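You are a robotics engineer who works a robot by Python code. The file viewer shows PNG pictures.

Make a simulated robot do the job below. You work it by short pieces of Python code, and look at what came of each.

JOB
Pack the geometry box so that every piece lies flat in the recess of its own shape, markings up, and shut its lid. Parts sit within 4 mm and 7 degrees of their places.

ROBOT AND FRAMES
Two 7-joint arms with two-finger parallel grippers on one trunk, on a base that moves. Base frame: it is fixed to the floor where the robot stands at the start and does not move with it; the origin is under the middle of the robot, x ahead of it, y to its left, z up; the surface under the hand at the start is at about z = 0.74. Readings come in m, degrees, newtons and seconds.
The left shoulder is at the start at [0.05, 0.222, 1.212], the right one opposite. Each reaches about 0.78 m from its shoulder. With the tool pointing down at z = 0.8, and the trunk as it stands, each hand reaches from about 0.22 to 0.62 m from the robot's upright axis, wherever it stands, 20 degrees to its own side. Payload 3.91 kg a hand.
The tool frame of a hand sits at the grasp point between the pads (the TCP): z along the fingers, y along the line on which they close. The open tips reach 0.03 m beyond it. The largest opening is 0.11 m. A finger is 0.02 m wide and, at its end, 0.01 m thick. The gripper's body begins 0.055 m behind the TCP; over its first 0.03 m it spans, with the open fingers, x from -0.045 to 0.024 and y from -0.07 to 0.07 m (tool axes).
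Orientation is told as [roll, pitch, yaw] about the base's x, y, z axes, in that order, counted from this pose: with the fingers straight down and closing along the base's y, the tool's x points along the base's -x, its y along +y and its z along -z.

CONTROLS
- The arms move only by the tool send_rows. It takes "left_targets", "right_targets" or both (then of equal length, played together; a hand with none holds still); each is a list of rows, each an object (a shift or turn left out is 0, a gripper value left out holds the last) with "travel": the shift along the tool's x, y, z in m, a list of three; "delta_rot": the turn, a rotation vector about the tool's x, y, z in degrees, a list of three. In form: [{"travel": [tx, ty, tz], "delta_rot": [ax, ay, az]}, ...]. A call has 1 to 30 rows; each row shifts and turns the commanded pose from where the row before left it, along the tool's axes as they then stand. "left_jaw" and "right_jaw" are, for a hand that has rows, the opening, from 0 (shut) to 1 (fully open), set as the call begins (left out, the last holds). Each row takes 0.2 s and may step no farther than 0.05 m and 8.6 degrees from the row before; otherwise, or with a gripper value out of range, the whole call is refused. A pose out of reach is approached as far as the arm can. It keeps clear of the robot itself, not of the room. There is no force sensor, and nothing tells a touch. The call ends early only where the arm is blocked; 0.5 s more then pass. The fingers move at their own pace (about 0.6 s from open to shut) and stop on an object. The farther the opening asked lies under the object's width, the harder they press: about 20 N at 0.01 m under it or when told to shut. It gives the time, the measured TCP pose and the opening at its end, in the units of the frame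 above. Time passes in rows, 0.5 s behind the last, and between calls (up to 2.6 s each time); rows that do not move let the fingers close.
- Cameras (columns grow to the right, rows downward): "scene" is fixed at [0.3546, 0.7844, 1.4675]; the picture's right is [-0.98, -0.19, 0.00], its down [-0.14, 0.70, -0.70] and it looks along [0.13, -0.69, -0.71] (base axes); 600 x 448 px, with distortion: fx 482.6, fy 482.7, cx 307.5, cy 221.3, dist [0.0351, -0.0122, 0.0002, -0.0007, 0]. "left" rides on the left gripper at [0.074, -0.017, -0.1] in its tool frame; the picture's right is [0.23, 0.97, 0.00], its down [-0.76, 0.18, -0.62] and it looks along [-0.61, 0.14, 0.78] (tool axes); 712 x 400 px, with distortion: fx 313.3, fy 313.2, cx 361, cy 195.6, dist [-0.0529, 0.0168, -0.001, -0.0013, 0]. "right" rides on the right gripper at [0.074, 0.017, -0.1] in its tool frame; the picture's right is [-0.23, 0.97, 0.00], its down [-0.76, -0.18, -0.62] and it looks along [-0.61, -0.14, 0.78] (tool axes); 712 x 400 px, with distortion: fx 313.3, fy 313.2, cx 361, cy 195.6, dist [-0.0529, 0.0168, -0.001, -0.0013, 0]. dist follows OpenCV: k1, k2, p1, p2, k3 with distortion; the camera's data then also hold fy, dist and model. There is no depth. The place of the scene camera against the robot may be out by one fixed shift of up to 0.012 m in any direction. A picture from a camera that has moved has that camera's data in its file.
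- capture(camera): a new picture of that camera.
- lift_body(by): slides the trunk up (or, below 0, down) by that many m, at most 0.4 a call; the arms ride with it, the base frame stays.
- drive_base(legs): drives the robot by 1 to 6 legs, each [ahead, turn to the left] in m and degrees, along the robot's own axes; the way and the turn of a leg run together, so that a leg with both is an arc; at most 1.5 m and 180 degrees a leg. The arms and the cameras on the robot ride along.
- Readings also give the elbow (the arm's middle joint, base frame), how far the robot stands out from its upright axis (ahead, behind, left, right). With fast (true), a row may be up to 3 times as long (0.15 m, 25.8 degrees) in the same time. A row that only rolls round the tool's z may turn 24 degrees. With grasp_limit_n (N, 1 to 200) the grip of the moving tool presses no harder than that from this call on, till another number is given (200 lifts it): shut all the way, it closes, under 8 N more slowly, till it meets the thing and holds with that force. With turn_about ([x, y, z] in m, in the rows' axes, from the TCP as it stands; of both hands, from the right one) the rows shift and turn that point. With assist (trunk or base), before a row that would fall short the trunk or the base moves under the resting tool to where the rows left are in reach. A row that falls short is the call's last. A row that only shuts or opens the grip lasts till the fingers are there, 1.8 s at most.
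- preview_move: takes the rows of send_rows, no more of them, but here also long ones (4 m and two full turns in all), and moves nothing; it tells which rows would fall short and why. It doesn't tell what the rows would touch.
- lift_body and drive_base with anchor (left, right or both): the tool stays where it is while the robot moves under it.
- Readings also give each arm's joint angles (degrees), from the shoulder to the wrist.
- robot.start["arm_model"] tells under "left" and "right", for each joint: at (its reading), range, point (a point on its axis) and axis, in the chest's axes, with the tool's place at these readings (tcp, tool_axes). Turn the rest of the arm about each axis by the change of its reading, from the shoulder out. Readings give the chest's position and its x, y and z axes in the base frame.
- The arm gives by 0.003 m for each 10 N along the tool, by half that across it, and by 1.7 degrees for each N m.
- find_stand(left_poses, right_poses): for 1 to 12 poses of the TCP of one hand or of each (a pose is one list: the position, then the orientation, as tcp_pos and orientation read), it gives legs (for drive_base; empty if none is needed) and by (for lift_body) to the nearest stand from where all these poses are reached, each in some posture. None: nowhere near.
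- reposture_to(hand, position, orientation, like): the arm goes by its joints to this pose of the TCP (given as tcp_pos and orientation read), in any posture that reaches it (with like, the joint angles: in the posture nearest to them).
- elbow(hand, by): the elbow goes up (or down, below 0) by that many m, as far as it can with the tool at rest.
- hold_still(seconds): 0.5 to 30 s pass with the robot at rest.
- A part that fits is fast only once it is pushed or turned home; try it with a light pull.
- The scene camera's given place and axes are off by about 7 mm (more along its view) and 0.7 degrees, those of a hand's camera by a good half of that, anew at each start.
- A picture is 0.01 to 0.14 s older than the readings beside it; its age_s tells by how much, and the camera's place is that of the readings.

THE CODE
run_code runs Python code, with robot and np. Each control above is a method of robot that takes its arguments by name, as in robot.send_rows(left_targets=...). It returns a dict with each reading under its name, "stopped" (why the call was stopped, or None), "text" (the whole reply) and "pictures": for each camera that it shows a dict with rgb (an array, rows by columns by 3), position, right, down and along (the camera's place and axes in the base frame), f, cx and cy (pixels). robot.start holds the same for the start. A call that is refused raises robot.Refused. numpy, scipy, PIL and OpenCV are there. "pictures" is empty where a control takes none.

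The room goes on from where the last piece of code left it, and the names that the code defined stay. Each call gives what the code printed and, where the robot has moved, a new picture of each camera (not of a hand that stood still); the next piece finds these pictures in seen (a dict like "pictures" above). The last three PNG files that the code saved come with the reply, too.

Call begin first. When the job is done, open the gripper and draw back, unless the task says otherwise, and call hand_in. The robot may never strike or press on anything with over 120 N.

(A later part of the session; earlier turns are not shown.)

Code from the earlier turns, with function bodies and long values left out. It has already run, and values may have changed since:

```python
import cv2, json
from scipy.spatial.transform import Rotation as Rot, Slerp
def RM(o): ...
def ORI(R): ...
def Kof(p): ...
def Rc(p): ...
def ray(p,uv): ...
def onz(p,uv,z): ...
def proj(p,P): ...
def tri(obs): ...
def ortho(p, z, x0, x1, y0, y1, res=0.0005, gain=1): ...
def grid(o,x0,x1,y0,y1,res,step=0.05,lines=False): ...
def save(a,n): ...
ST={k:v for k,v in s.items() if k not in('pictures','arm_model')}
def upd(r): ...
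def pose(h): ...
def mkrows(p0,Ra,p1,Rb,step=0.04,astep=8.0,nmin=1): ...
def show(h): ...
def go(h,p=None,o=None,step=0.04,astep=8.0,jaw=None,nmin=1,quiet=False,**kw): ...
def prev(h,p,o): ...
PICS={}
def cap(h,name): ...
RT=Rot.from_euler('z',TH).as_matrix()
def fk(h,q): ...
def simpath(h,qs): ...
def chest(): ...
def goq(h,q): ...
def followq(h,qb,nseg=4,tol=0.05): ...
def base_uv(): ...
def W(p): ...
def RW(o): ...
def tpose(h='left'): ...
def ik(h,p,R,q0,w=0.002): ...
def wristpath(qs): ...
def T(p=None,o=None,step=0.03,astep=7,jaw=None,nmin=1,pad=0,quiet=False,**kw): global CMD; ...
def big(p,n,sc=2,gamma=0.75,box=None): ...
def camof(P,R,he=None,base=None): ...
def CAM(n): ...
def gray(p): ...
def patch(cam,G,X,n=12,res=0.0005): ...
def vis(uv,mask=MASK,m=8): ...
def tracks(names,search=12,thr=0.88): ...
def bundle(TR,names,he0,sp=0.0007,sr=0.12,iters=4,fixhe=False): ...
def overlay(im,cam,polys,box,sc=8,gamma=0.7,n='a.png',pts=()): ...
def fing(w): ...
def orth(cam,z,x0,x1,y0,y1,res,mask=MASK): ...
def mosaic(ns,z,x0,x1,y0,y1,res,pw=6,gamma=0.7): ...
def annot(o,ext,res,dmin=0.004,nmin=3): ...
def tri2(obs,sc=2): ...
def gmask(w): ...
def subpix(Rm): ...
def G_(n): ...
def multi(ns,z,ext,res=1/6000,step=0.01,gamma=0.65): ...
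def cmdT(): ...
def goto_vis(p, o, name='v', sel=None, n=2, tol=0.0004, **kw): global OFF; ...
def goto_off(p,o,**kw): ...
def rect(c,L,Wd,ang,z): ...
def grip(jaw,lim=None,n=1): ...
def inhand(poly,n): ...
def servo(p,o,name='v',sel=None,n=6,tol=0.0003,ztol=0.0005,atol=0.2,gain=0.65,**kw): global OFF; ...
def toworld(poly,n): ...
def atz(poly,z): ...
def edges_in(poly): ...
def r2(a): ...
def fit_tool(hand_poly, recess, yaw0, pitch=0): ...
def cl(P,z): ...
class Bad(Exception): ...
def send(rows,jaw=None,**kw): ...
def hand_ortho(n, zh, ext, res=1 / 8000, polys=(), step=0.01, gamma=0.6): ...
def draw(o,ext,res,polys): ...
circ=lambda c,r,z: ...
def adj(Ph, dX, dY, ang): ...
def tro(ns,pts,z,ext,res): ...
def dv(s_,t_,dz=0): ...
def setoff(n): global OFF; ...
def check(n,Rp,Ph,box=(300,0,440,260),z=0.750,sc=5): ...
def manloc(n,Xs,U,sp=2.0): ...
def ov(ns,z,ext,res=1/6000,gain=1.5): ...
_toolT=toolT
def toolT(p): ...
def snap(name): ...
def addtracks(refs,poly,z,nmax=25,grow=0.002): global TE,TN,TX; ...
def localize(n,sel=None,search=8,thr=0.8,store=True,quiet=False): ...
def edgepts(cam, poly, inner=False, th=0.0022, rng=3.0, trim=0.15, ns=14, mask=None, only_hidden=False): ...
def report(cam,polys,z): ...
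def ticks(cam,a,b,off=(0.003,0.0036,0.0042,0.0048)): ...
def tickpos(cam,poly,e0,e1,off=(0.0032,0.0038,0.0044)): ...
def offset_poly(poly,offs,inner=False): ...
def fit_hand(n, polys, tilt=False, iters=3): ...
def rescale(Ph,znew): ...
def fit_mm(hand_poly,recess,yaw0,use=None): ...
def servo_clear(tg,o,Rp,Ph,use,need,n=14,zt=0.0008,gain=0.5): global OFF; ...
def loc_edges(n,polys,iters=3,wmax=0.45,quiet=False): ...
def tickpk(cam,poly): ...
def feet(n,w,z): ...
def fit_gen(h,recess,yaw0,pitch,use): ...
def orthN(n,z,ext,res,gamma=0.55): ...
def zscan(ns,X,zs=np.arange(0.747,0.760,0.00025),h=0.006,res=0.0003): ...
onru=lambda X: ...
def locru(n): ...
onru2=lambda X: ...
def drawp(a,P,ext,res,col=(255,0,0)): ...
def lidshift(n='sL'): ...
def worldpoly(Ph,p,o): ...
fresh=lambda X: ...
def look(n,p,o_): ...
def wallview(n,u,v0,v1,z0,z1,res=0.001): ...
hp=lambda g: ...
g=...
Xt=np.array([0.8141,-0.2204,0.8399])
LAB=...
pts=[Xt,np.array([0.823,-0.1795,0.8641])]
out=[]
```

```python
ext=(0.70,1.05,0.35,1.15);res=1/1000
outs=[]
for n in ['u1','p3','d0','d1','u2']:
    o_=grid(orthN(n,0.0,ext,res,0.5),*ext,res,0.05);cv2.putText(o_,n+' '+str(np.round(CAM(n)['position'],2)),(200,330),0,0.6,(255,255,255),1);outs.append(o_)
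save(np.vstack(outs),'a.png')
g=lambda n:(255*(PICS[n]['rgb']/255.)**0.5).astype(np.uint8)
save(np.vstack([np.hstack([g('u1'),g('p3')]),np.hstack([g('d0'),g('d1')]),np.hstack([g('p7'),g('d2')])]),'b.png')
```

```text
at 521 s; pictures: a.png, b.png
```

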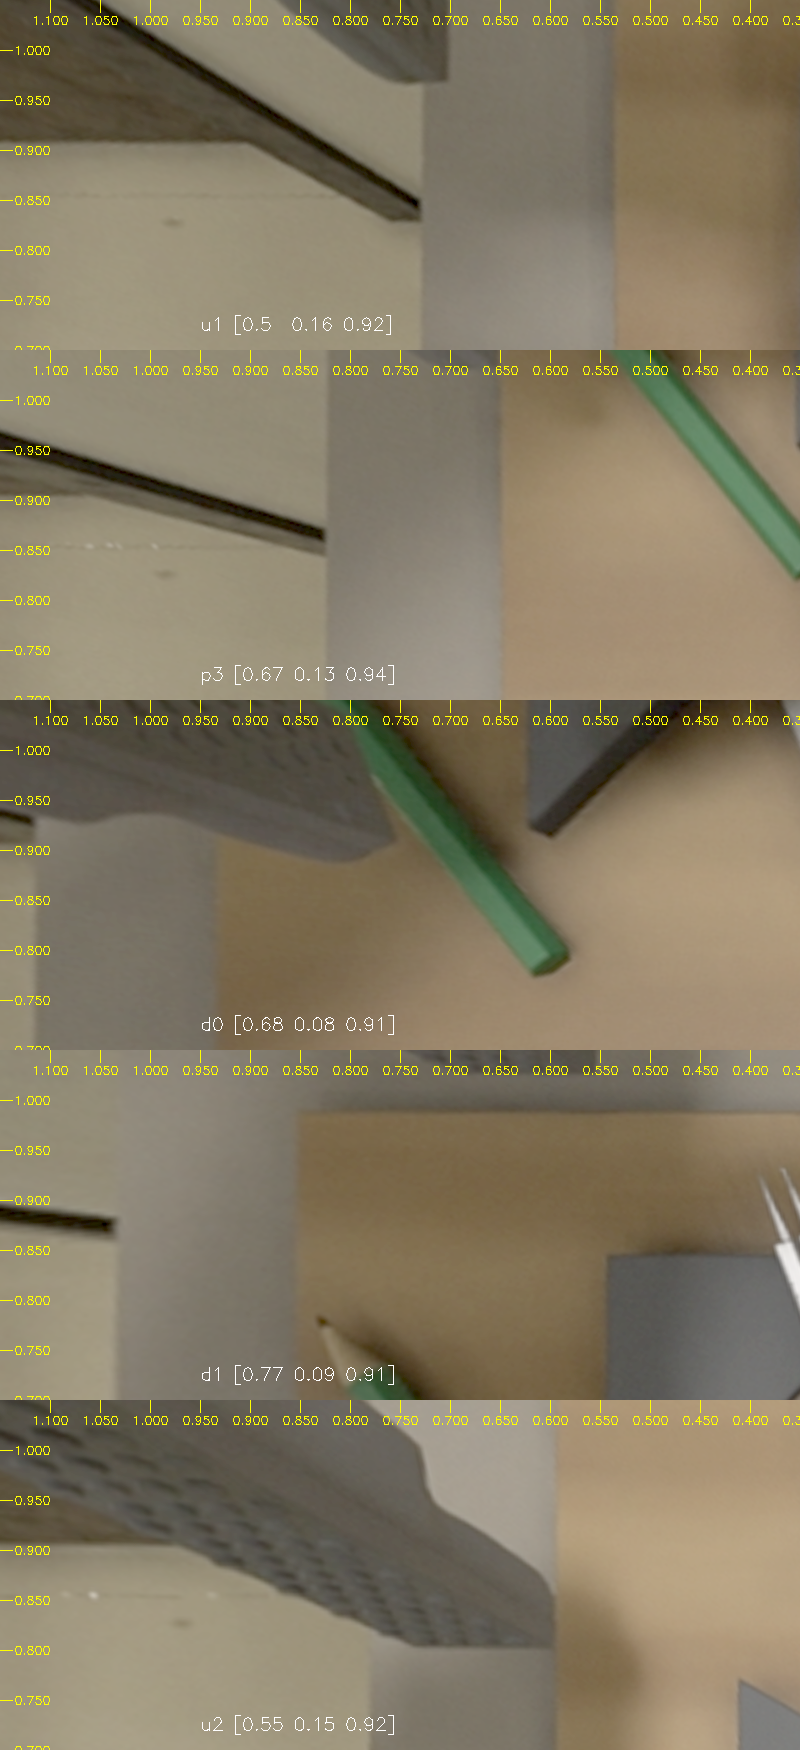

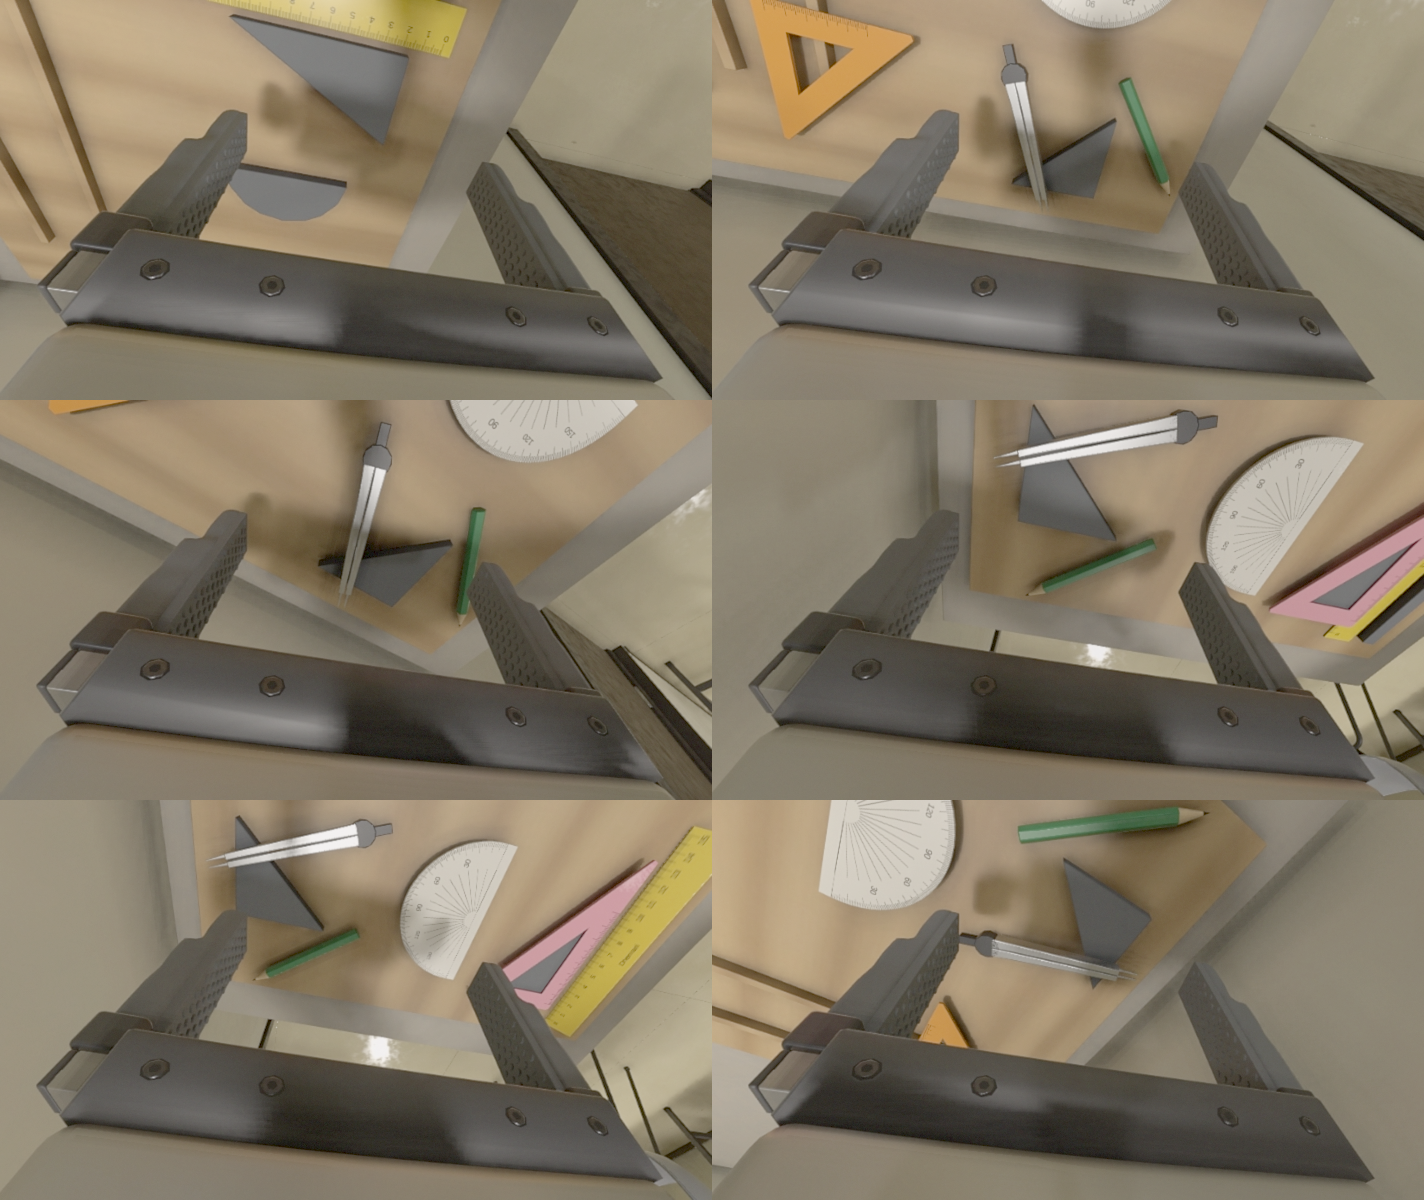

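```python
HG=np.array([0.7815,0,0.7565]);VE=-0.1262;WALL=0.839
def lidax(ph):
    a=np.radians(ph);return np.array([-np.cos(a),0,np.sin(a)]),np.array([np.sin(a),0,np.cos(a)])
def cage(ph,r,d,s,al,be):
    er,en=lidax(ph);a,b=np.radians([al,be]);z=np.array([np.sin(a)*np.cos(b),-np.cos(a)*np.cos(b),-np.sin(b)])
    y=np.cross(z,er);y/=np.linalg.norm(y)
    if y@en>0:y=-y
    R=np.c_[np.cross(y,z),y,z];E=HG+r*er+0.0035*en+np.array([0,VE,0])
    return E-R@np.array([0,s,0.0335-d]),R
def boxpts(x,y,z,n=(5,4,12)):
    return np.stack(np.meshgrid(np.linspace(*x,n[0]),np.linspace(*y,n[1]),np.linspace(*z,n[2]),indexing='ij'),-1).reshape(-1,3)
def gmodel(w):
    M={}
    for nm,sg in(('far',-1),('near',1)):
        M[nm]=np.vstack([boxpts((-.0105,.0105),(sg*w/2,sg*(w/2+.0105)),(0.003,.0338),(9,5,32)),boxpts((-.012,.012),(sg*w/2,sg*(w/2+.019)),(-.055,.003))])
    M['body']=np.vstack([boxpts((-.045,.024),(-.056,.056),(-.085,-.055),(8,12,4)),boxpts((-.045,.045),(-.06,.06),(-.135,-.085),(8,12,4)),boxpts((.05,.10),(-.045,.01),(-.13,-.08),(4,4,4)),boxpts((-.06,.06),(-.06,.06),(-.27,-.135),(5,5,5))])
    return M
def sdbox(P,lo,hi):
    q=np.maximum(lo-P,P-hi);return np.linalg.norm(np.maximum(q,0),axis=1)+np.minimum(q.max(1),0)
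def clear(p,R,w,ph):
    er,en=lidax(ph);out={}
    for k,P in gmodel(w).items():
        Q=p+P@R.T;Lq=np.c_[(Q-HG)@er,Q[:,1],(Q-HG)@en]
        out[k]=np.round(1e3*np.array([WALL-Q[:,0].max(),sdbox(Lq,np.array([0,-.366,.002]),np.array([.135,VE,.005])).min(),sdbox(Q,np.array([.646,-.366,.739]),np.array([.78,-.1245,.7565])).min(),Q[:,2].min()-0.7515]),0)
    return out
wc=0.024
KEY=[(111.6,.065,-.03,-.005,20,25),(111.6,.065,0.0,-.005,20,25),(111.6,.065,.016,-.005,20,25),(100,.072,.018,-.002,20,25),(90,.09,.018,0,18,26),(75,.108,.018,0,14,28),(60,.115,.018,0,10,30),(40,.115,.018,.002,5,32),(25,.115,.017,.005,2,35),(13,.115,.014,.008,0,38),(9,.115,.009,.010,0,40),(6,.115,.005,.010,0,40),(4.5,.115,.002,.010,0,40)]
print('wall lid box board(rails)')
for k in KEY:
    p,R=cage(*k);print(k,p,np.round(ORI(R)),clear(p,R,wc,k[0]))
```

```text
wall lid box board(rails)
(111.6, 0.065, -0.03, -0.005, 20, 25) [ 0.7849 -0.0744  0.8441] [ 38.  58. 152.] {'far': array([20., 26., 70., 62.]), 'near': array([49., 29., 71., 73.]), 'body': array([ -6., 106., 123.,  60.])}
(111.6, 0.065, 0.0, -0.005, 20, 25) [ 0.7942 -0.1     0.8314] [ 38.  58. 152.] {'far': array([11.,  6., 56., 49.]), 'near': array([39., 12., 57., 61.]), 'body': array([-15.,  78.,  97.,  47.])}
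(111.6, 0.065, 0.016, -0.005, 20, 25) [ 0.7991 -0.1136  0.8247] [ 38.  58. 152.] {'far': array([ 6.,  6., 54., 43.]), 'near': array([34.,  5., 51., 54.]), 'body': array([-20.,  62.,  83.,  40.])}
(100, 0.072, 0.018, -0.002, 20, 25) [ 0.7908 -0.1138  0.8337] [ 21.  63. 133.] {'far': array([14.,  9., 59., 55.]), 'near': array([45.,  3., 56., 60.]), 'body': array([ 2., 57., 85., 56.])}
(90, 0.09, 0.018, 0, 18, 26) [ 0.7807 -0.113   0.8533] [ -0.  64. 108.] {'far': array([26., 11., 75., 78.]), 'near': array([59.,  3., 73., 78.]), 'body': array([ 17.,  53., 100.,  85.])}
(75, 0.108, 0.018, 0, 14, 28) [ 0.7536 -0.1129  0.869 ] [-29.  58.  71.] {'far': array([53., 11., 91., 96.]), 'near': array([88.,  8., 82., 87.]), 'body': array([ 35.,  57., 115.,  91.])}
(60, 0.115, 0.018, 0, 10, 30) [ 0.7247 -0.113   0.8656] [-45.  45.  46.] {'far': array([81.,  7., 91., 96.]), 'near': array([114.,  11.,  74.,  79.]), 'body': array([ 52.,  60., 118.,  82.])}
(40, 0.115, 0.018, 0.002, 5, 32) [ 0.6957 -0.1139  0.8427] [-53.  28.  24.] {'far': array([115.,   3.,  72.,  77.]), 'near': array([139.,   9.,  48.,  53.]), 'body': array([ 70.,  62., 109.,  60.])}
(25, 0.115, 0.017, 0.005, 2, 35) [ 0.6801 -0.1153  0.8216] [-53.  16.  14.] {'far': array([137.,   3.,  52.,  57.]), 'near': array([152.,   6.,  25.,  30.]), 'body': array([85., 66., 99., 46.])}
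(13, 0.115, 0.014, 0.008, 0, 38) [ 0.6717 -0.1157  0.804 ] [-52.   8.   6.] {'far': array([150.,   5.,  35.,  40.]), 'near': array([158.,   3.,   8.,  13.]), 'body': array([98., 71., 91., 37.])}
(9, 0.115, 0.009, 0.01, 0, 40) [ 0.6697 -0.1138  0.8013] [-50.   5.   4.] {'far': array([154.,   9.,  31.,  36.]), 'near': array([159.,   1.,   5.,  10.]), 'body': array([103.,  77.,  92.,  38.])}
(6, 0.115, 0.005, 0.01, 0, 40) [ 0.6683 -0.1108  0.798 ] [-50.   4.   3.] {'far': array([156.,  12.,  28.,  33.]), 'near': array([160.,   1.,   3.,   7.]), 'body': array([106.,  81.,  92.,  36.])}
(4.5, 0.115, 0.002, 0.01, 0, 40) [ 0.6677 -0.1085  0.7969] [-50.   3.   2.] {'far': array([157.,  14.,  27.,  32.]), 'near': array([160.,   1.,   4.,   6.]), 'body': array([108.,  85.,  93.,  36.])}
at 521 s; pictures: none, as the robot has not moved
```

```python
def cage(ph,r,d,s,al,be,rho=0):
    er,en=lidax(ph);a,b=np.radians([al,be]);z=np.array([np.sin(a)*np.cos(b),-np.cos(a)*np.cos(b),-np.sin(b)])
    y=np.cross(z,er);y/=np.linalg.norm(y)
    if y@en>0:y=-y
    R=np.c_[np.cross(y,z),y,z]@Rot.from_rotvec([0,0,np.radians(rho)]).as_matrix();E=HG+r*er+0.0035*en+np.array([0,VE,0])
    return E-R@np.array([0,s,0.0335-d]),R
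for al in(20,28,35):
  for be in(15,25):
    for rho in(0,12,22):
        k=(111.6,.055,.014,-.008,al,be,rho);p,R=cage(*k);c=clear(p,R,0.034,111.6)
        print(k[4:],'far',c['far'][:2],'near',c['near'][1],'body',c['body'])
```

```text
(20, 15, 0) far [8. 8.] near 15.0 body [-6. 71. 67. 17.]
(20, 15, 12) far [9. 5.] near 14.0 body [ 9. 70. 62. 24.]
(20, 15, 22) far [10.  3.] near 11.0 body [12. 70. 61. 29.]
(20, 25, 0) far [9. 8.] near 13.0 body [-13.  64.  77.  33.]
(20, 25, 12) far [9. 5.] near 14.0 body [ 2. 64. 72. 39.]
(20, 25, 22) far [10.  3.] near 12.0 body [ 9. 63. 71. 45.]
(28, 15, 0) far [8. 8.] near 12.0 body [ 9. 72. 58. 18.]
(28, 15, 12) far [8. 5.] near 11.0 body [21. 72. 51. 25.]
(28, 15, 22) far [9. 3.] near 8.0 body [23. 72. 49. 28.]
(28, 25, 0) far [8. 8.] near 10.0 body [-0. 66. 69. 33.]
(28, 25, 12) far [8. 5.] near 11.0 body [14. 66. 62. 40.]
(28, 25, 22) far [9. 3.] near 9.0 body [19. 65. 60. 43.]
(35, 15, 0) far [8. 8.] near 9.0 body [23. 73. 50. 19.]
(35, 15, 12) far [8. 5.] near 8.0 body [31. 73. 41. 26.]
(35, 15, 22) far [9. 3.] near 5.0 body [33. 73. 39. 26.]
(35, 25, 0) far [8. 8.] near 7.0 body [11. 67. 63. 34.]
(35, 25, 12) far [8. 5.] near 8.0 body [24. 67. 54. 41.]
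(35, 25, 22) far [8. 3.] near 6.0 body [28. 67. 51. 42.]
at 521 s; pictures: none, as the robot has not moved
```

```python
KEY=[((111.6,.055,-.04,-.008,35,20,5),.034),((111.6,.055,0.0,-.008,35,20,5),.034),((111.6,.055,.014,-.008,35,20,5),.034),
((104,.062,.016,-.004,32,21,3),.034),((96,.078,.018,0,25,23,0),.034),((92,.09,.018,0,18,24,0),.022),((84,.10,.018,0,15,26,0),.022),((74,.108,.018,0,12,28,0),.022),((60,.115,.018,0,8,30,0),.022),((40,.115,.018,.002,4,32,0),.026),((25,.115,.017,.005,2,35,0),.026),((13,.115,.014,.008,0,38,0),.026),((9,.115,.009,.010,0,40,0),.026),((6,.115,.005,.010,0,40,0),.026),((4.5,.115,.002,.010,0,40,0),.026)]
for k,w in KEY:
    p,R=cage(*k);c=clear(p,R,w,k[0]);print(k[:3],p,np.round(ORI(R)),*[f'{a}{b}' for a,b in c.items()])
def prevpath(poses):
    p0,Ra=pose('left');rows=[]
    for p,R in poses:
        p1=W(p);Rb=RW(R) if np.ndim(R)==1 else RT@R
        rows.append({'travel':(Ra.T@(p1-p0)).tolist(),'delta_rot':np.degrees(Rot.from_matrix(Ra.T@Rb).as_rotvec()).tolist()});p0,Ra=p1,Rb
    return robot.preview_move(left_targets=rows)['text']
PRE=[([0.70,-0.15,0.93],[10,0,-90]),([0.68,-0.05,0.90],[0,0,-20]),([0.68,-0.03,0.89],[-10,10,50]),([0.68,-0.03,0.88],[0,45,110]),([0.70,-0.03,0.87],cage(*KEY[0][0])[1])]
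print(prevpath(PRE+[cage(*k) for k,w in KEY]))
```

```text
(111.6, 0.055, -0.04) [ 0.7593 -0.0746  0.8331] [ 31.  66. 158.] far[37. 38. 64. 55.] near[70. 45. 61. 64.] body[ 52. 124.  92.  48.]
(111.6, 0.055, 0.0) [ 0.7809 -0.1054  0.8195] [ 31.  66. 158.] far[15.  7. 48. 41.] near[49. 18. 45. 50.] body[30. 84. 62. 34.]
(111.6, 0.055, 0.014) [ 0.7884 -0.1162  0.8147] [ 31.  66. 158.] far[ 8.  7. 48. 36.] near[41.  9. 42. 45.] body[23. 70. 52. 29.]
(104, 0.062, 0.016) [ 0.788  -0.1146  0.8227] [ 23.  67. 146.] far[ 9. 11. 54. 45.] near[45.  6. 48. 52.] body[22. 64. 61. 41.]
(96, 0.078, 0.018) [ 0.7871 -0.1133  0.8398] [ 13.  66. 130.] far[12. 16. 67. 63.] near[51.  4. 62. 67.] body[18. 57. 82. 63.]
(92, 0.09, 0.018) [ 0.7838 -0.1127  0.8526] [  5.  66. 113.] far[24. 10. 76. 77.] near[54.  2. 73. 78.] body[14. 55. 98. 81.]
(84, 0.1, 0.018) [ 0.7709 -0.1127  0.8631] [-13.  63.  90.] far[38. 10. 84. 89.] near[71.  5. 80. 85.] body[ 26.  55. 109.  90.]
(74, 0.108, 0.018) [ 0.7523 -0.1128  0.8686] [-30.  57.  67.] far[55. 10. 90. 95.] near[89.  8. 81. 86.] body[ 34.  57. 116.  90.]
(60, 0.115, 0.018) [ 0.7252 -0.1129  0.8656] [-45.  45.  44.] far[82.  6. 90. 95.] near[114.  10.  74.  79.] body[ 48.  61. 118.  82.]
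(40, 0.115, 0.018) [ 0.6959 -0.1139  0.8427] [-53.  28.  24.] far[114.   4.  72.  77.] near[140.  10.  47.  52.] body[ 67.  63. 109.  60.]
(25, 0.115, 0.017) [ 0.6801 -0.1153  0.8216] [-53.  16.  14.] far[136.   4.  53.  58.] near[152.   7.  25.  30.] body[85. 66. 99. 46.]
(13, 0.115, 0.014) [ 0.6717 -0.1157  0.804 ] [-52.   8.   6.] far[150.   6.  35.  40.] near[158.   4.   7.  12.] body[98. 71. 91. 37.]
(9, 0.115, 0.009) [ 0.6697 -0.1138  0.8013] [-50.   5.   4.] far[154.  10.  32.  37.] near[159.   2.   4.   9.] body[103.  77.  92.  38.]
(6, 0.115, 0.005) [ 0.6683 -0.1108  0.798 ] [-50.   4.   3.] far[156.  12.  29.  34.] near[160.   2.   3.   6.] body[106.  81.  92.  36.]
(4.5, 0.115, 0.002) [ 0.6677 -0.1085  0.7969] [-50.   3.   2.] far[157.  14.  28.  33.] near[160.   2.   4.   5.] body[108.  85.  93.  36.]
every row is in reach
at 521 s; pictures: scene
```

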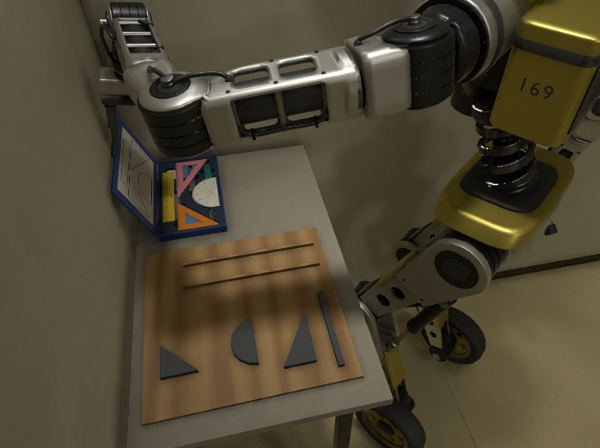

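```python
OFF=[np.array([-0.002,0.003,0.001]),np.eye(3)]
goto_off(*PRE[0],step=0.025)
grip(0.034/0.11,30,2)
for p,o_ in PRE[1:]:
    goto_off(p,o_,step=0.025,astep=6);print('   elbow',RT.T@np.array(ST['left_elbow']))
goto_off(*cage(111.6,.055,-.045,-.008,35,20,5),step=0.015,pad=2)
snap('m0');L=localize('m0',sel=fresh,search=14,thr=0.65)
def lidpoly(ph,off=0.002):
    er,en=lidax(ph);return np.array([HG+r*er+off*en+[0,v,0] for r,v in[(0.003,VE),(0.1345,VE),(0.1345,-0.366),(0.003,-0.366),(0.003,VE)]])
BOXP=np.array([[0.647,-0.1250,0.756],[0.780,-0.1255,0.756],[0.7793,-0.3645,0.756],[0.646,-0.364,0.756],[0.647,-0.1250,0.756]])
def showlid(n,ph,name='a.png'):
    im=(255*(PICS[n]['rgb']/255.)**0.6).astype(np.uint8);im=cv2.resize(im,None,fx=2.5,fy=2.5,interpolation=cv2.INTER_CUBIC);cam=CAM(n)
    for P,col in[(lidpoly(ph),(255,0,0)),(BOXP,(0,255,0))]:
        Q=np.concatenate([np.linspace(P[i],P[i+1],30) for i in range(len(P)-1)]);D=Q-cam['position'];ok=D@cam['along']/np.linalg.norm(D,axis=1)>0.55
        for u in (proj(cam,Q[ok])+0.5)*2.5-0.5:cv2.circle(im,(int(round(u[0])),int(round(u[1]))),1,col,-1)
    save(im,name)
showlid('m0',111.6)
```

```text
T [ 0.7033 -0.1512  0.9281] [  9.9  -0.1 -90.1] err [ 1.3  1.8 -0.9] [-0.1  0.1 -0.1] w 0.0747 j [70, 73, -76, 113, 73, -88, 2]
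grip w 0.0346 t 523.1
T [ 0.6837 -0.0515  0.8988] [  0.1   0.3 -19.9] err [ 1.7  1.5 -0.2] [0.2  0.25 0.1 ] w 0.0346 j [61, 92, -75, 120, 83, -76, 61]
   elbow [0.6232 0.2219 1.1583]
T [ 0.6834 -0.0304  0.8893] [-10.1  10.1  50.3] err [1.4 2.6 0.3] [-0.14 -0.01  0.32] w 0.0346 j [64, 104, -87, 123, 86, -54, 122]
   elbow [0.5817 0.2654 1.179 ]
T [ 0.685  -0.0308  0.8787] [ -0.1  45.1 110.4] err [ 3.   2.2 -0.3] [-0.07 -0.1   0.47] w 0.0346 j [68, 115, -110, 126, 79, -8, 170]
   elbow [0.5344 0.2981 1.1868]
T [ 0.7034 -0.0303  0.8674] [ 31.2  66.2 158.4] err [ 1.4  2.7 -1.6] [ 0.06  0.26 -0.04] w 0.0346 j [93, 116, -145, 121, 93, 25, 163]
   elbow [0.5211 0.3104 1.1318]
T [ 0.7604 -0.0717  0.8345] [ 31.2  66.2 158.3] err [1.8 2.  0.7] [ 0.06  0.26 -0.14] w 0.0346 j [82, 91, -142, 106, 104, 40, 170]
loc m0 n 27 med 0.47 tcp [ 0.756  -0.0692  0.832 ] vs cmd mm [-0.6  1.6 -2.8] rot [ 0.07 -0.02 -0.04] ori [ 31.   66.2 158.1]
at 535 s; pictures: scene, left, a.png
```

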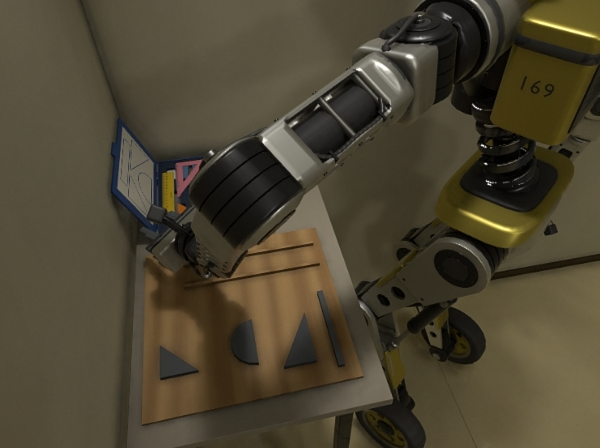

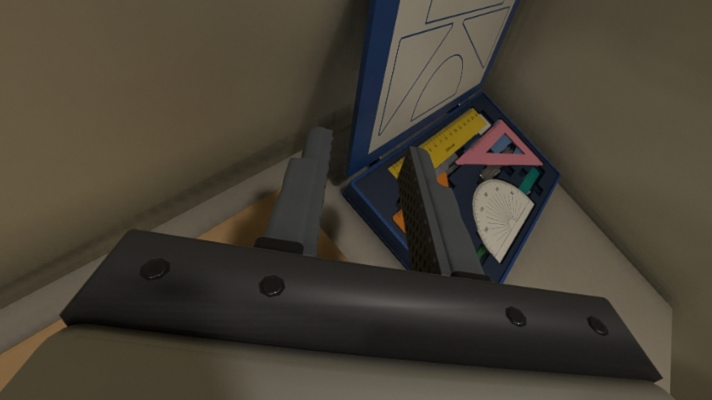

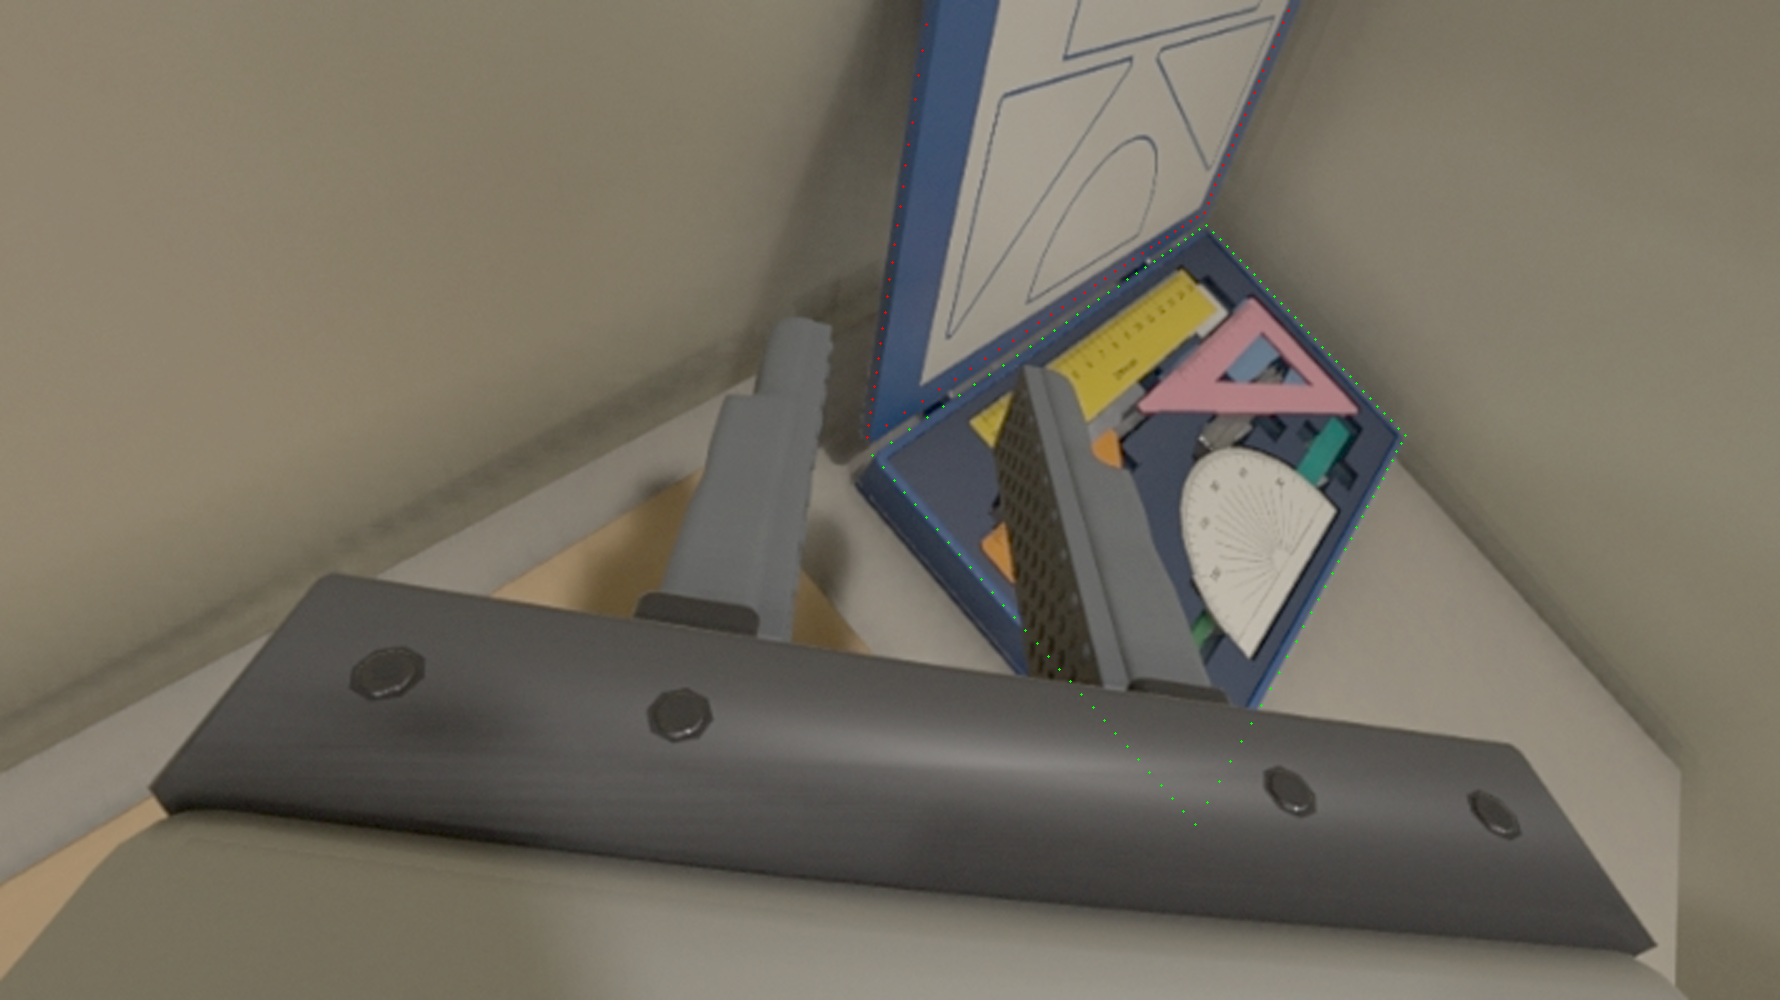

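```python
setoff('m0');print(OFF[0])
print(prevpath([(p-OFF[0],R) for p,R in [cage(*k) for k,w in KEY[1:]]]))
def relook(n):
    snap(n);L=localize(n,sel=fresh,search=10,thr=0.65)
    if L is not None:setoff(n)
    return L
goto_off(*cage(111.6,.055,-.012,-.008,35,20,5),step=0.008,pad=2);relook('m1');showlid('m1',111.6,'a.png')
goto_off(*cage(111.6,.055,0.002,-.008,35,20,5),step=0.005,pad=2);relook('m2');showlid('m2',111.6,'b.png')
```

```text
[-0.0026  0.0046 -0.0018]
left hand would fall short: row 4, 5, 6, 7 (row 4: joint 7 at its end (1 is at the shoulder); short by 0.007 m and 4.0 degrees; another posture of the arm reaches the last pose; with assist the robot looks for a place from which the rows are in reach)
T [ 0.7784 -0.099   0.8257] [ 31.   66.6 158.6] err [1.4 1.7 0.3] [0.11 0.09 0.17] w 0.0346 j [78, 84, -137, 102, 109, 41, 169]
loc m1 n 26 med 0.39 tcp [ 0.7737 -0.0957  0.8224] vs cmd mm [-0.7  0.4 -1.1] rot [ 0.04 -0.01 -0.03] ori [ 30.9  66.6 158.5]
T [ 0.7866 -0.1091  0.822 ] [ 31.   66.7 158.1] err [1.3 2.8 0.3] [ 0.1  -0.16 -0.  ] w 0.0346 j [71, 82, -129, 100, 109, 40, 170]
loc m2 n 24 med 0.41 tcp [ 0.782  -0.1071  0.8189] vs cmd mm [ 0.1 -0.1  0.1] rot [-0.  0. -0.] ori [ 31.   66.7 158.1]
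at 539 s; pictures: scene, left, a.png, b.png
```

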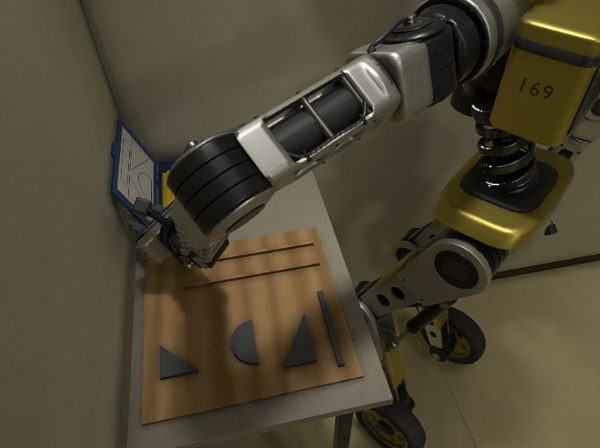

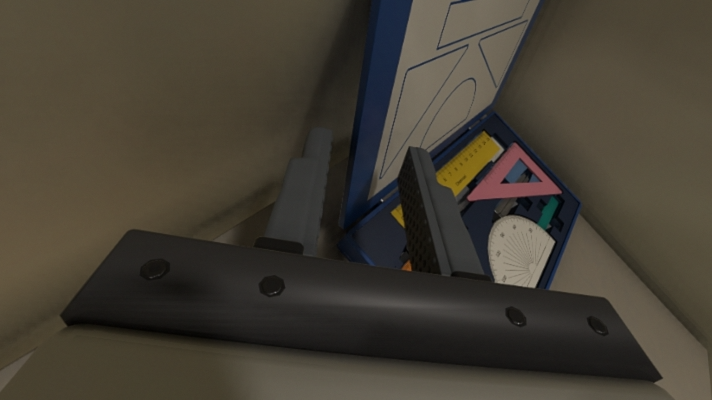

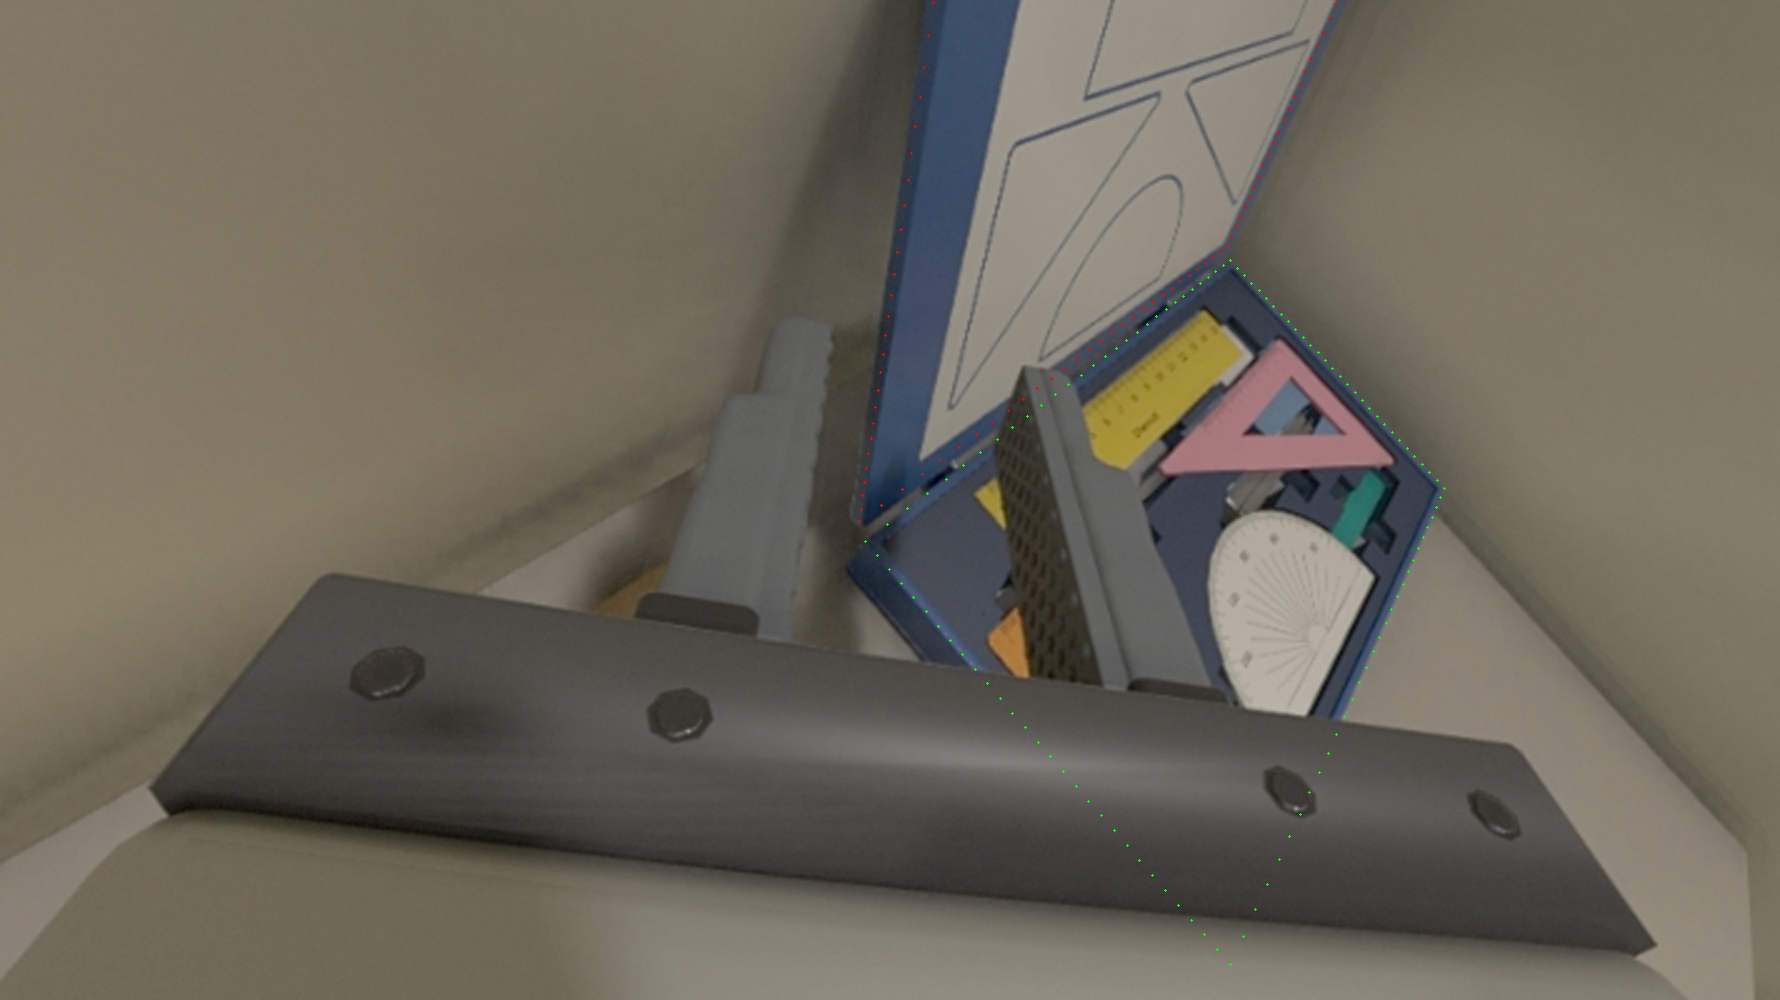

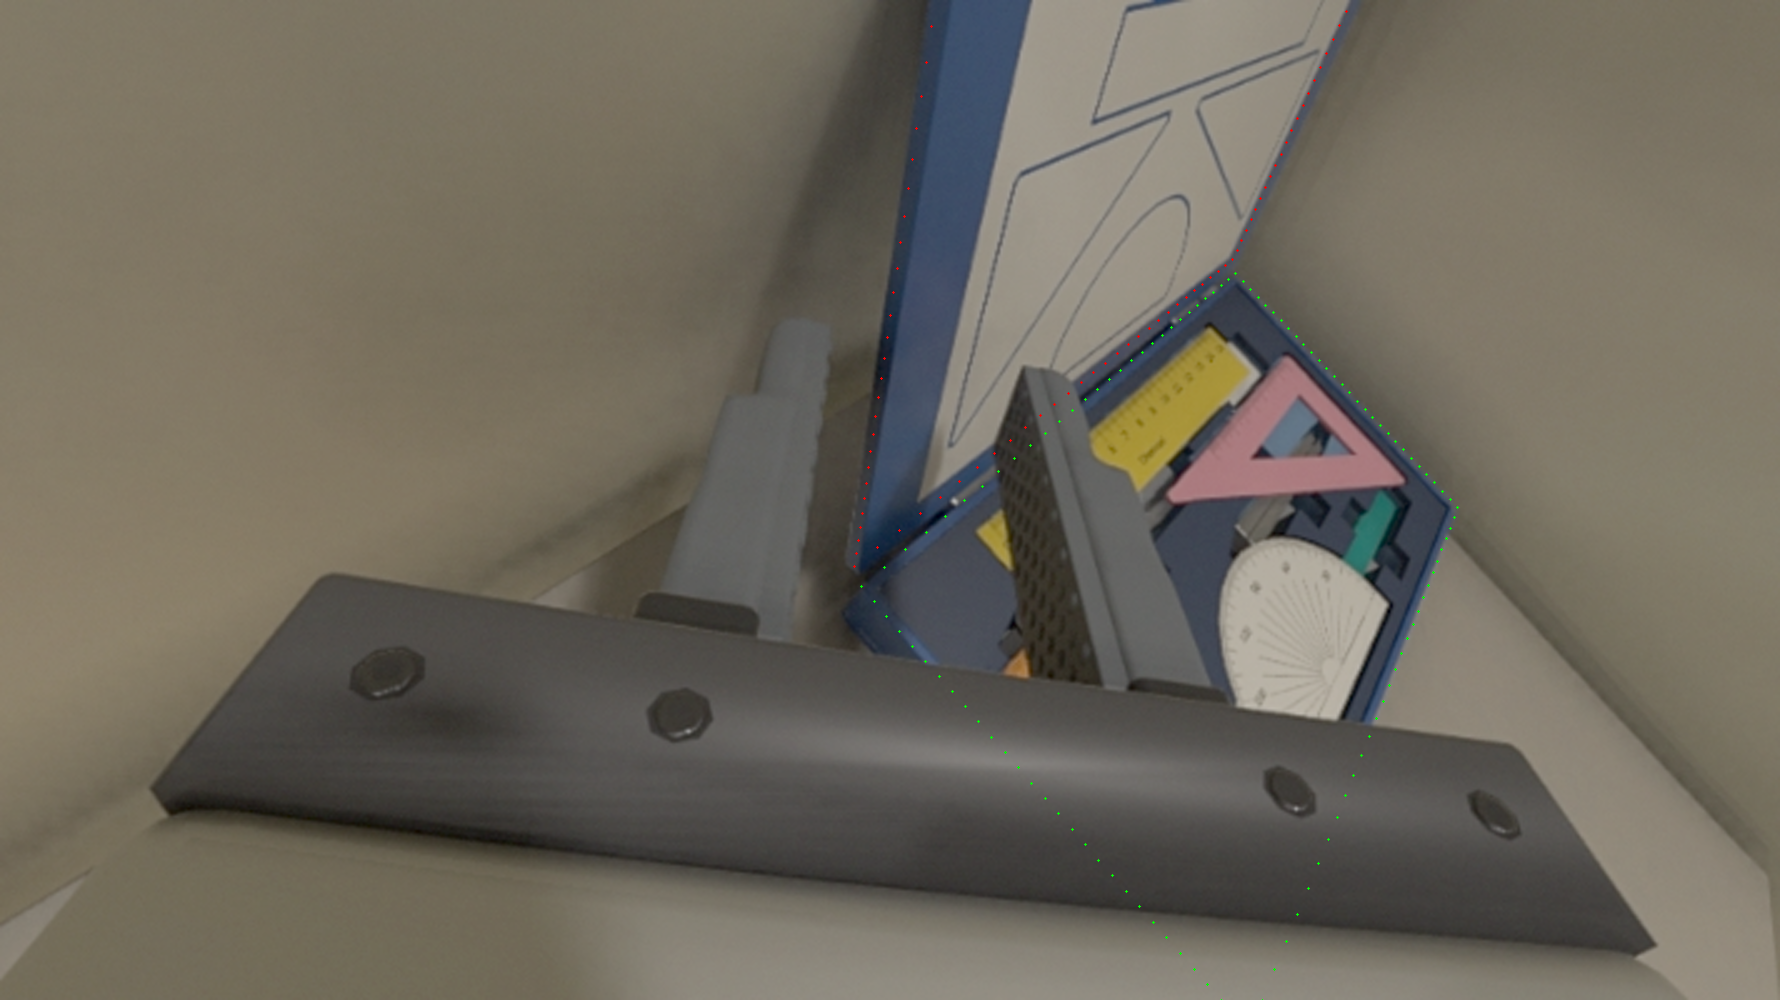

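```python
KEY=[((111.6,.055,.014,-.007,35,20,8),.034),((104,.060,.016,-.005,35,21,12),.034),((96,.070,.018,-.004,33,22,12),.034),((90,.082,.018,-.004,28,23,12),.030),((83,.095,.018,-.003,24,25,10),.030),((74,.106,.018,-.002,18,27,8),.030),((60,.115,.018,0,12,30,5),.030),((40,.115,.018,.002,5,32,0),.030),((25,.115,.017,.006,2,35,0),.030),((13,.115,.014,.010,0,38,0),.030),((9,.115,.009,.012,0,40,0),.030),((6,.115,.005,.012,0,40,0),.030),((4.5,.115,.002,.012,0,40,0),.030)]
for k,w in KEY:
    p,R=cage(*k);c=clear(p,R,w,k[0]);print(k[:3],p,np.round(ORI(R)),*[f'{a}{b}' for a,b in c.items()])
print(prevpath([(p-OFF[0],R) for p,R in [cage(*k) for k,w in KEY]]))
```

```text
(111.6, 0.055, 0.014) [ 0.7891 -0.1155  0.8141] [ 25.  68. 152.] far[ 7.  7. 49. 37.] near[41.  8. 40. 44.] body[25. 70. 50. 31.]
(104, 0.06, 0.016) [ 0.7859 -0.1157  0.8201] [ -1.  69. 124.] far[10.  8. 55. 47.] near[47.  6. 42. 47.] body[32. 65. 52. 46.]
(96, 0.07, 0.018) [ 0.781  -0.1162  0.8311] [-16.  67. 106.] far[16.  9. 63. 59.] near[54.  6. 49. 54.] body[35. 58. 62. 53.]
(90, 0.082, 0.018) [ 0.7747 -0.1152  0.8438] [-26.  64.  89.] far[27.  7. 71. 73.] near[63.  8. 60. 65.] body[37. 55. 78. 63.]
(83, 0.095, 0.018) [ 0.7649 -0.1142  0.857 ] [-32.  60.  78.] far[37.  9. 82. 86.] near[74. 10. 70. 75.] body[38. 53. 94. 75.]
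(74, 0.106, 0.018) [ 0.7495 -0.1132  0.8656] [-40.  53.  61.] far[54. 10. 91. 96.] near[91. 12. 75. 80.] body[ 40.  55. 108.  81.]
(60, 0.115, 0.018) [ 0.7242 -0.1131  0.8656] [-48.  42.  43.] far[80. 10. 94. 99.] near[115.  13.  71.  76.] body[ 54.  60. 117.  81.]
(40, 0.115, 0.018) [ 0.6957 -0.1139  0.8427] [-53.  28.  24.] far[113.   6.  74.  79.] near[141.  12.  45.  50.] body[ 70.  62. 109.  60.]
(25, 0.115, 0.017) [ 0.6804 -0.1159  0.8224] [-53.  16.  14.] far[135.   6.  55.  60.] near[153.   8.  24.  29.] body[85. 66. 99. 47.]
(13, 0.115, 0.014) [ 0.672  -0.1169  0.8055] [-52.   8.   6.] far[149.   9.  38.  43.] near[158.   4.   7.  12.] body[97. 71. 91. 38.]
(9, 0.115, 0.009) [ 0.6699 -0.1151  0.8028] [-50.   5.   4.] far[153.  13.  35.  40.] near[159.   2.   4.   9.] body[102.  77.  92.  40.]
(6, 0.115, 0.005) [ 0.6685 -0.1121  0.7995] [-50.   4.   3.] far[156.  15.  32.  37.] near[160.   2.   3.   6.] body[106.  81.  92.  38.]
(4.5, 0.115, 0.002) [ 0.6679 -0.1098  0.7984] [-50.   3.   2.] far[157.  17.  31.  36.] near[160.   2.   4.   5.] body[108.  85.  93.  37.]
every row is in reach
at 539 s; pictures: scene
```

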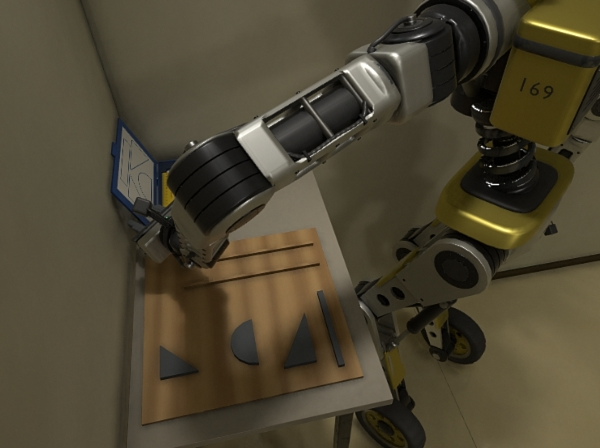

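```python
cap('scene','sL0')
goto_off(*cage(111.6,.055,.014,-.0055,35,20,8),step=0.004,astep=2,pad=1);relook('m3');lidshift()
goto_off(*cage(*KEY[1][0]),step=0.002,astep=1.5,pad=1);relook('m4');lidshift();showlid('m4',111.6,'a.png')
goto_off(*cage(*KEY[2][0]),step=0.002,astep=1.5,pad=1);relook('m5');lidshift();showlid('m5',103,'b.png')
```

```text
T [ 0.7952 -0.1157  0.8172] [ 25.6  67.6 152.2] err [1.7 3.7 0.4] [-0.05  0.22 -0.06] w 0.0346 j [65, 81, -122, 97, 109, 39, 169]
loc m3 n 28 med 0.46 tcp [ 0.7903 -0.1148  0.814 ] vs cmd mm [ 0.  -0.3  0.2] rot [-0.    0.01 -0.02] ori [ 25.6  67.6 152.2]
Traceback (most recent call last):
  File "code139", line 2, in <module>
    goto_off(*cage(111.6,.055,.014,-.0055,35,20,8),step=0.004,astep=2,pad=1);relook('m3');lidshift()
                                                                                          ~~~~~~~~^^
  File "code120", line 6, in lidshift
    sp=subpix(cv2.matchTemplate(B[y0-4:y1+4,x0-4:x1+4],A[y0:y1,x0:x1],cv2.TM_CCOEFF_NORMED));out.append(np.round([sp[0]-4,sp[1]-4,sp[2]],2))
                                                                                                                  ~~^^^
TypeError: 'NoneType' object is not subscriptable
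at 540 s; pictures: scene, left
```

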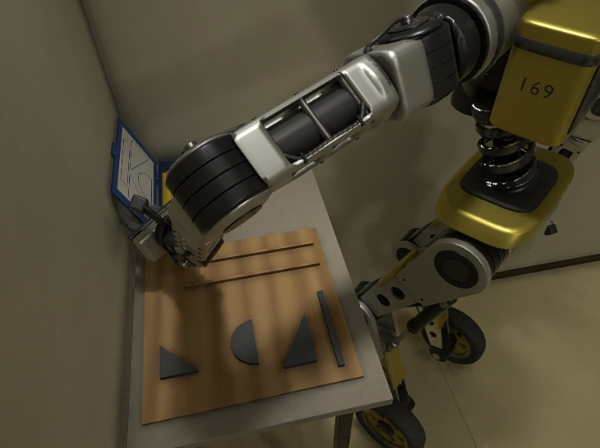

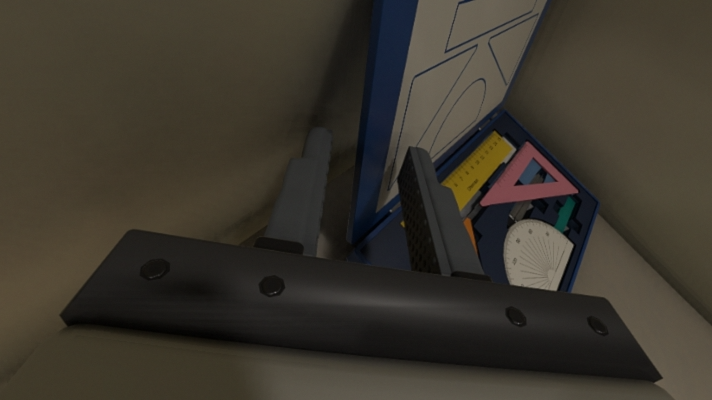

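```python
goto_off(*cage(*KEY[1][0]),step=0.002,astep=1.5,pad=1);relook('m4');showlid('m4',111.6,'a.png')
goto_off(*cage(*KEY[2][0]),step=0.0015,astep=1.5,pad=1);relook('m5');showlid('m5',105,'b.png')
```

```text
T [ 0.7911 -0.1191  0.8247] [ -1.1  69.1 124. ] err [1.9 1.1 1.9] [-0.06  0.07  0.05] w 0.0346 j [66, 82, -122, 99, 112, 37, 154]
loc m4 n 33 med 0.33 tcp [ 0.7861 -0.1164  0.8209] vs cmd mm [ 0.1 -0.7  0.8] rot [-0.    0.01 -0.01] ori [ -1.1  69.1 124. ]
T [ 0.7868 -0.1183  0.8321] [-15.8  67.2 106.3] err [ 2.6  1.7 -1. ] [-0.24  0.14  0.47] w 0.0344 j [67, 85, -121, 102, 110, 33, 148]
loc m5 n 35 med 0.33 tcp [ 0.7808 -0.1156  0.83  ] vs cmd mm [-0.3  0.6 -1.1] rot [ 0.04  0.   -0.01] ori [-15.8  67.2 106.3]
at 543 s; pictures: scene, left, a.png, b.png
```

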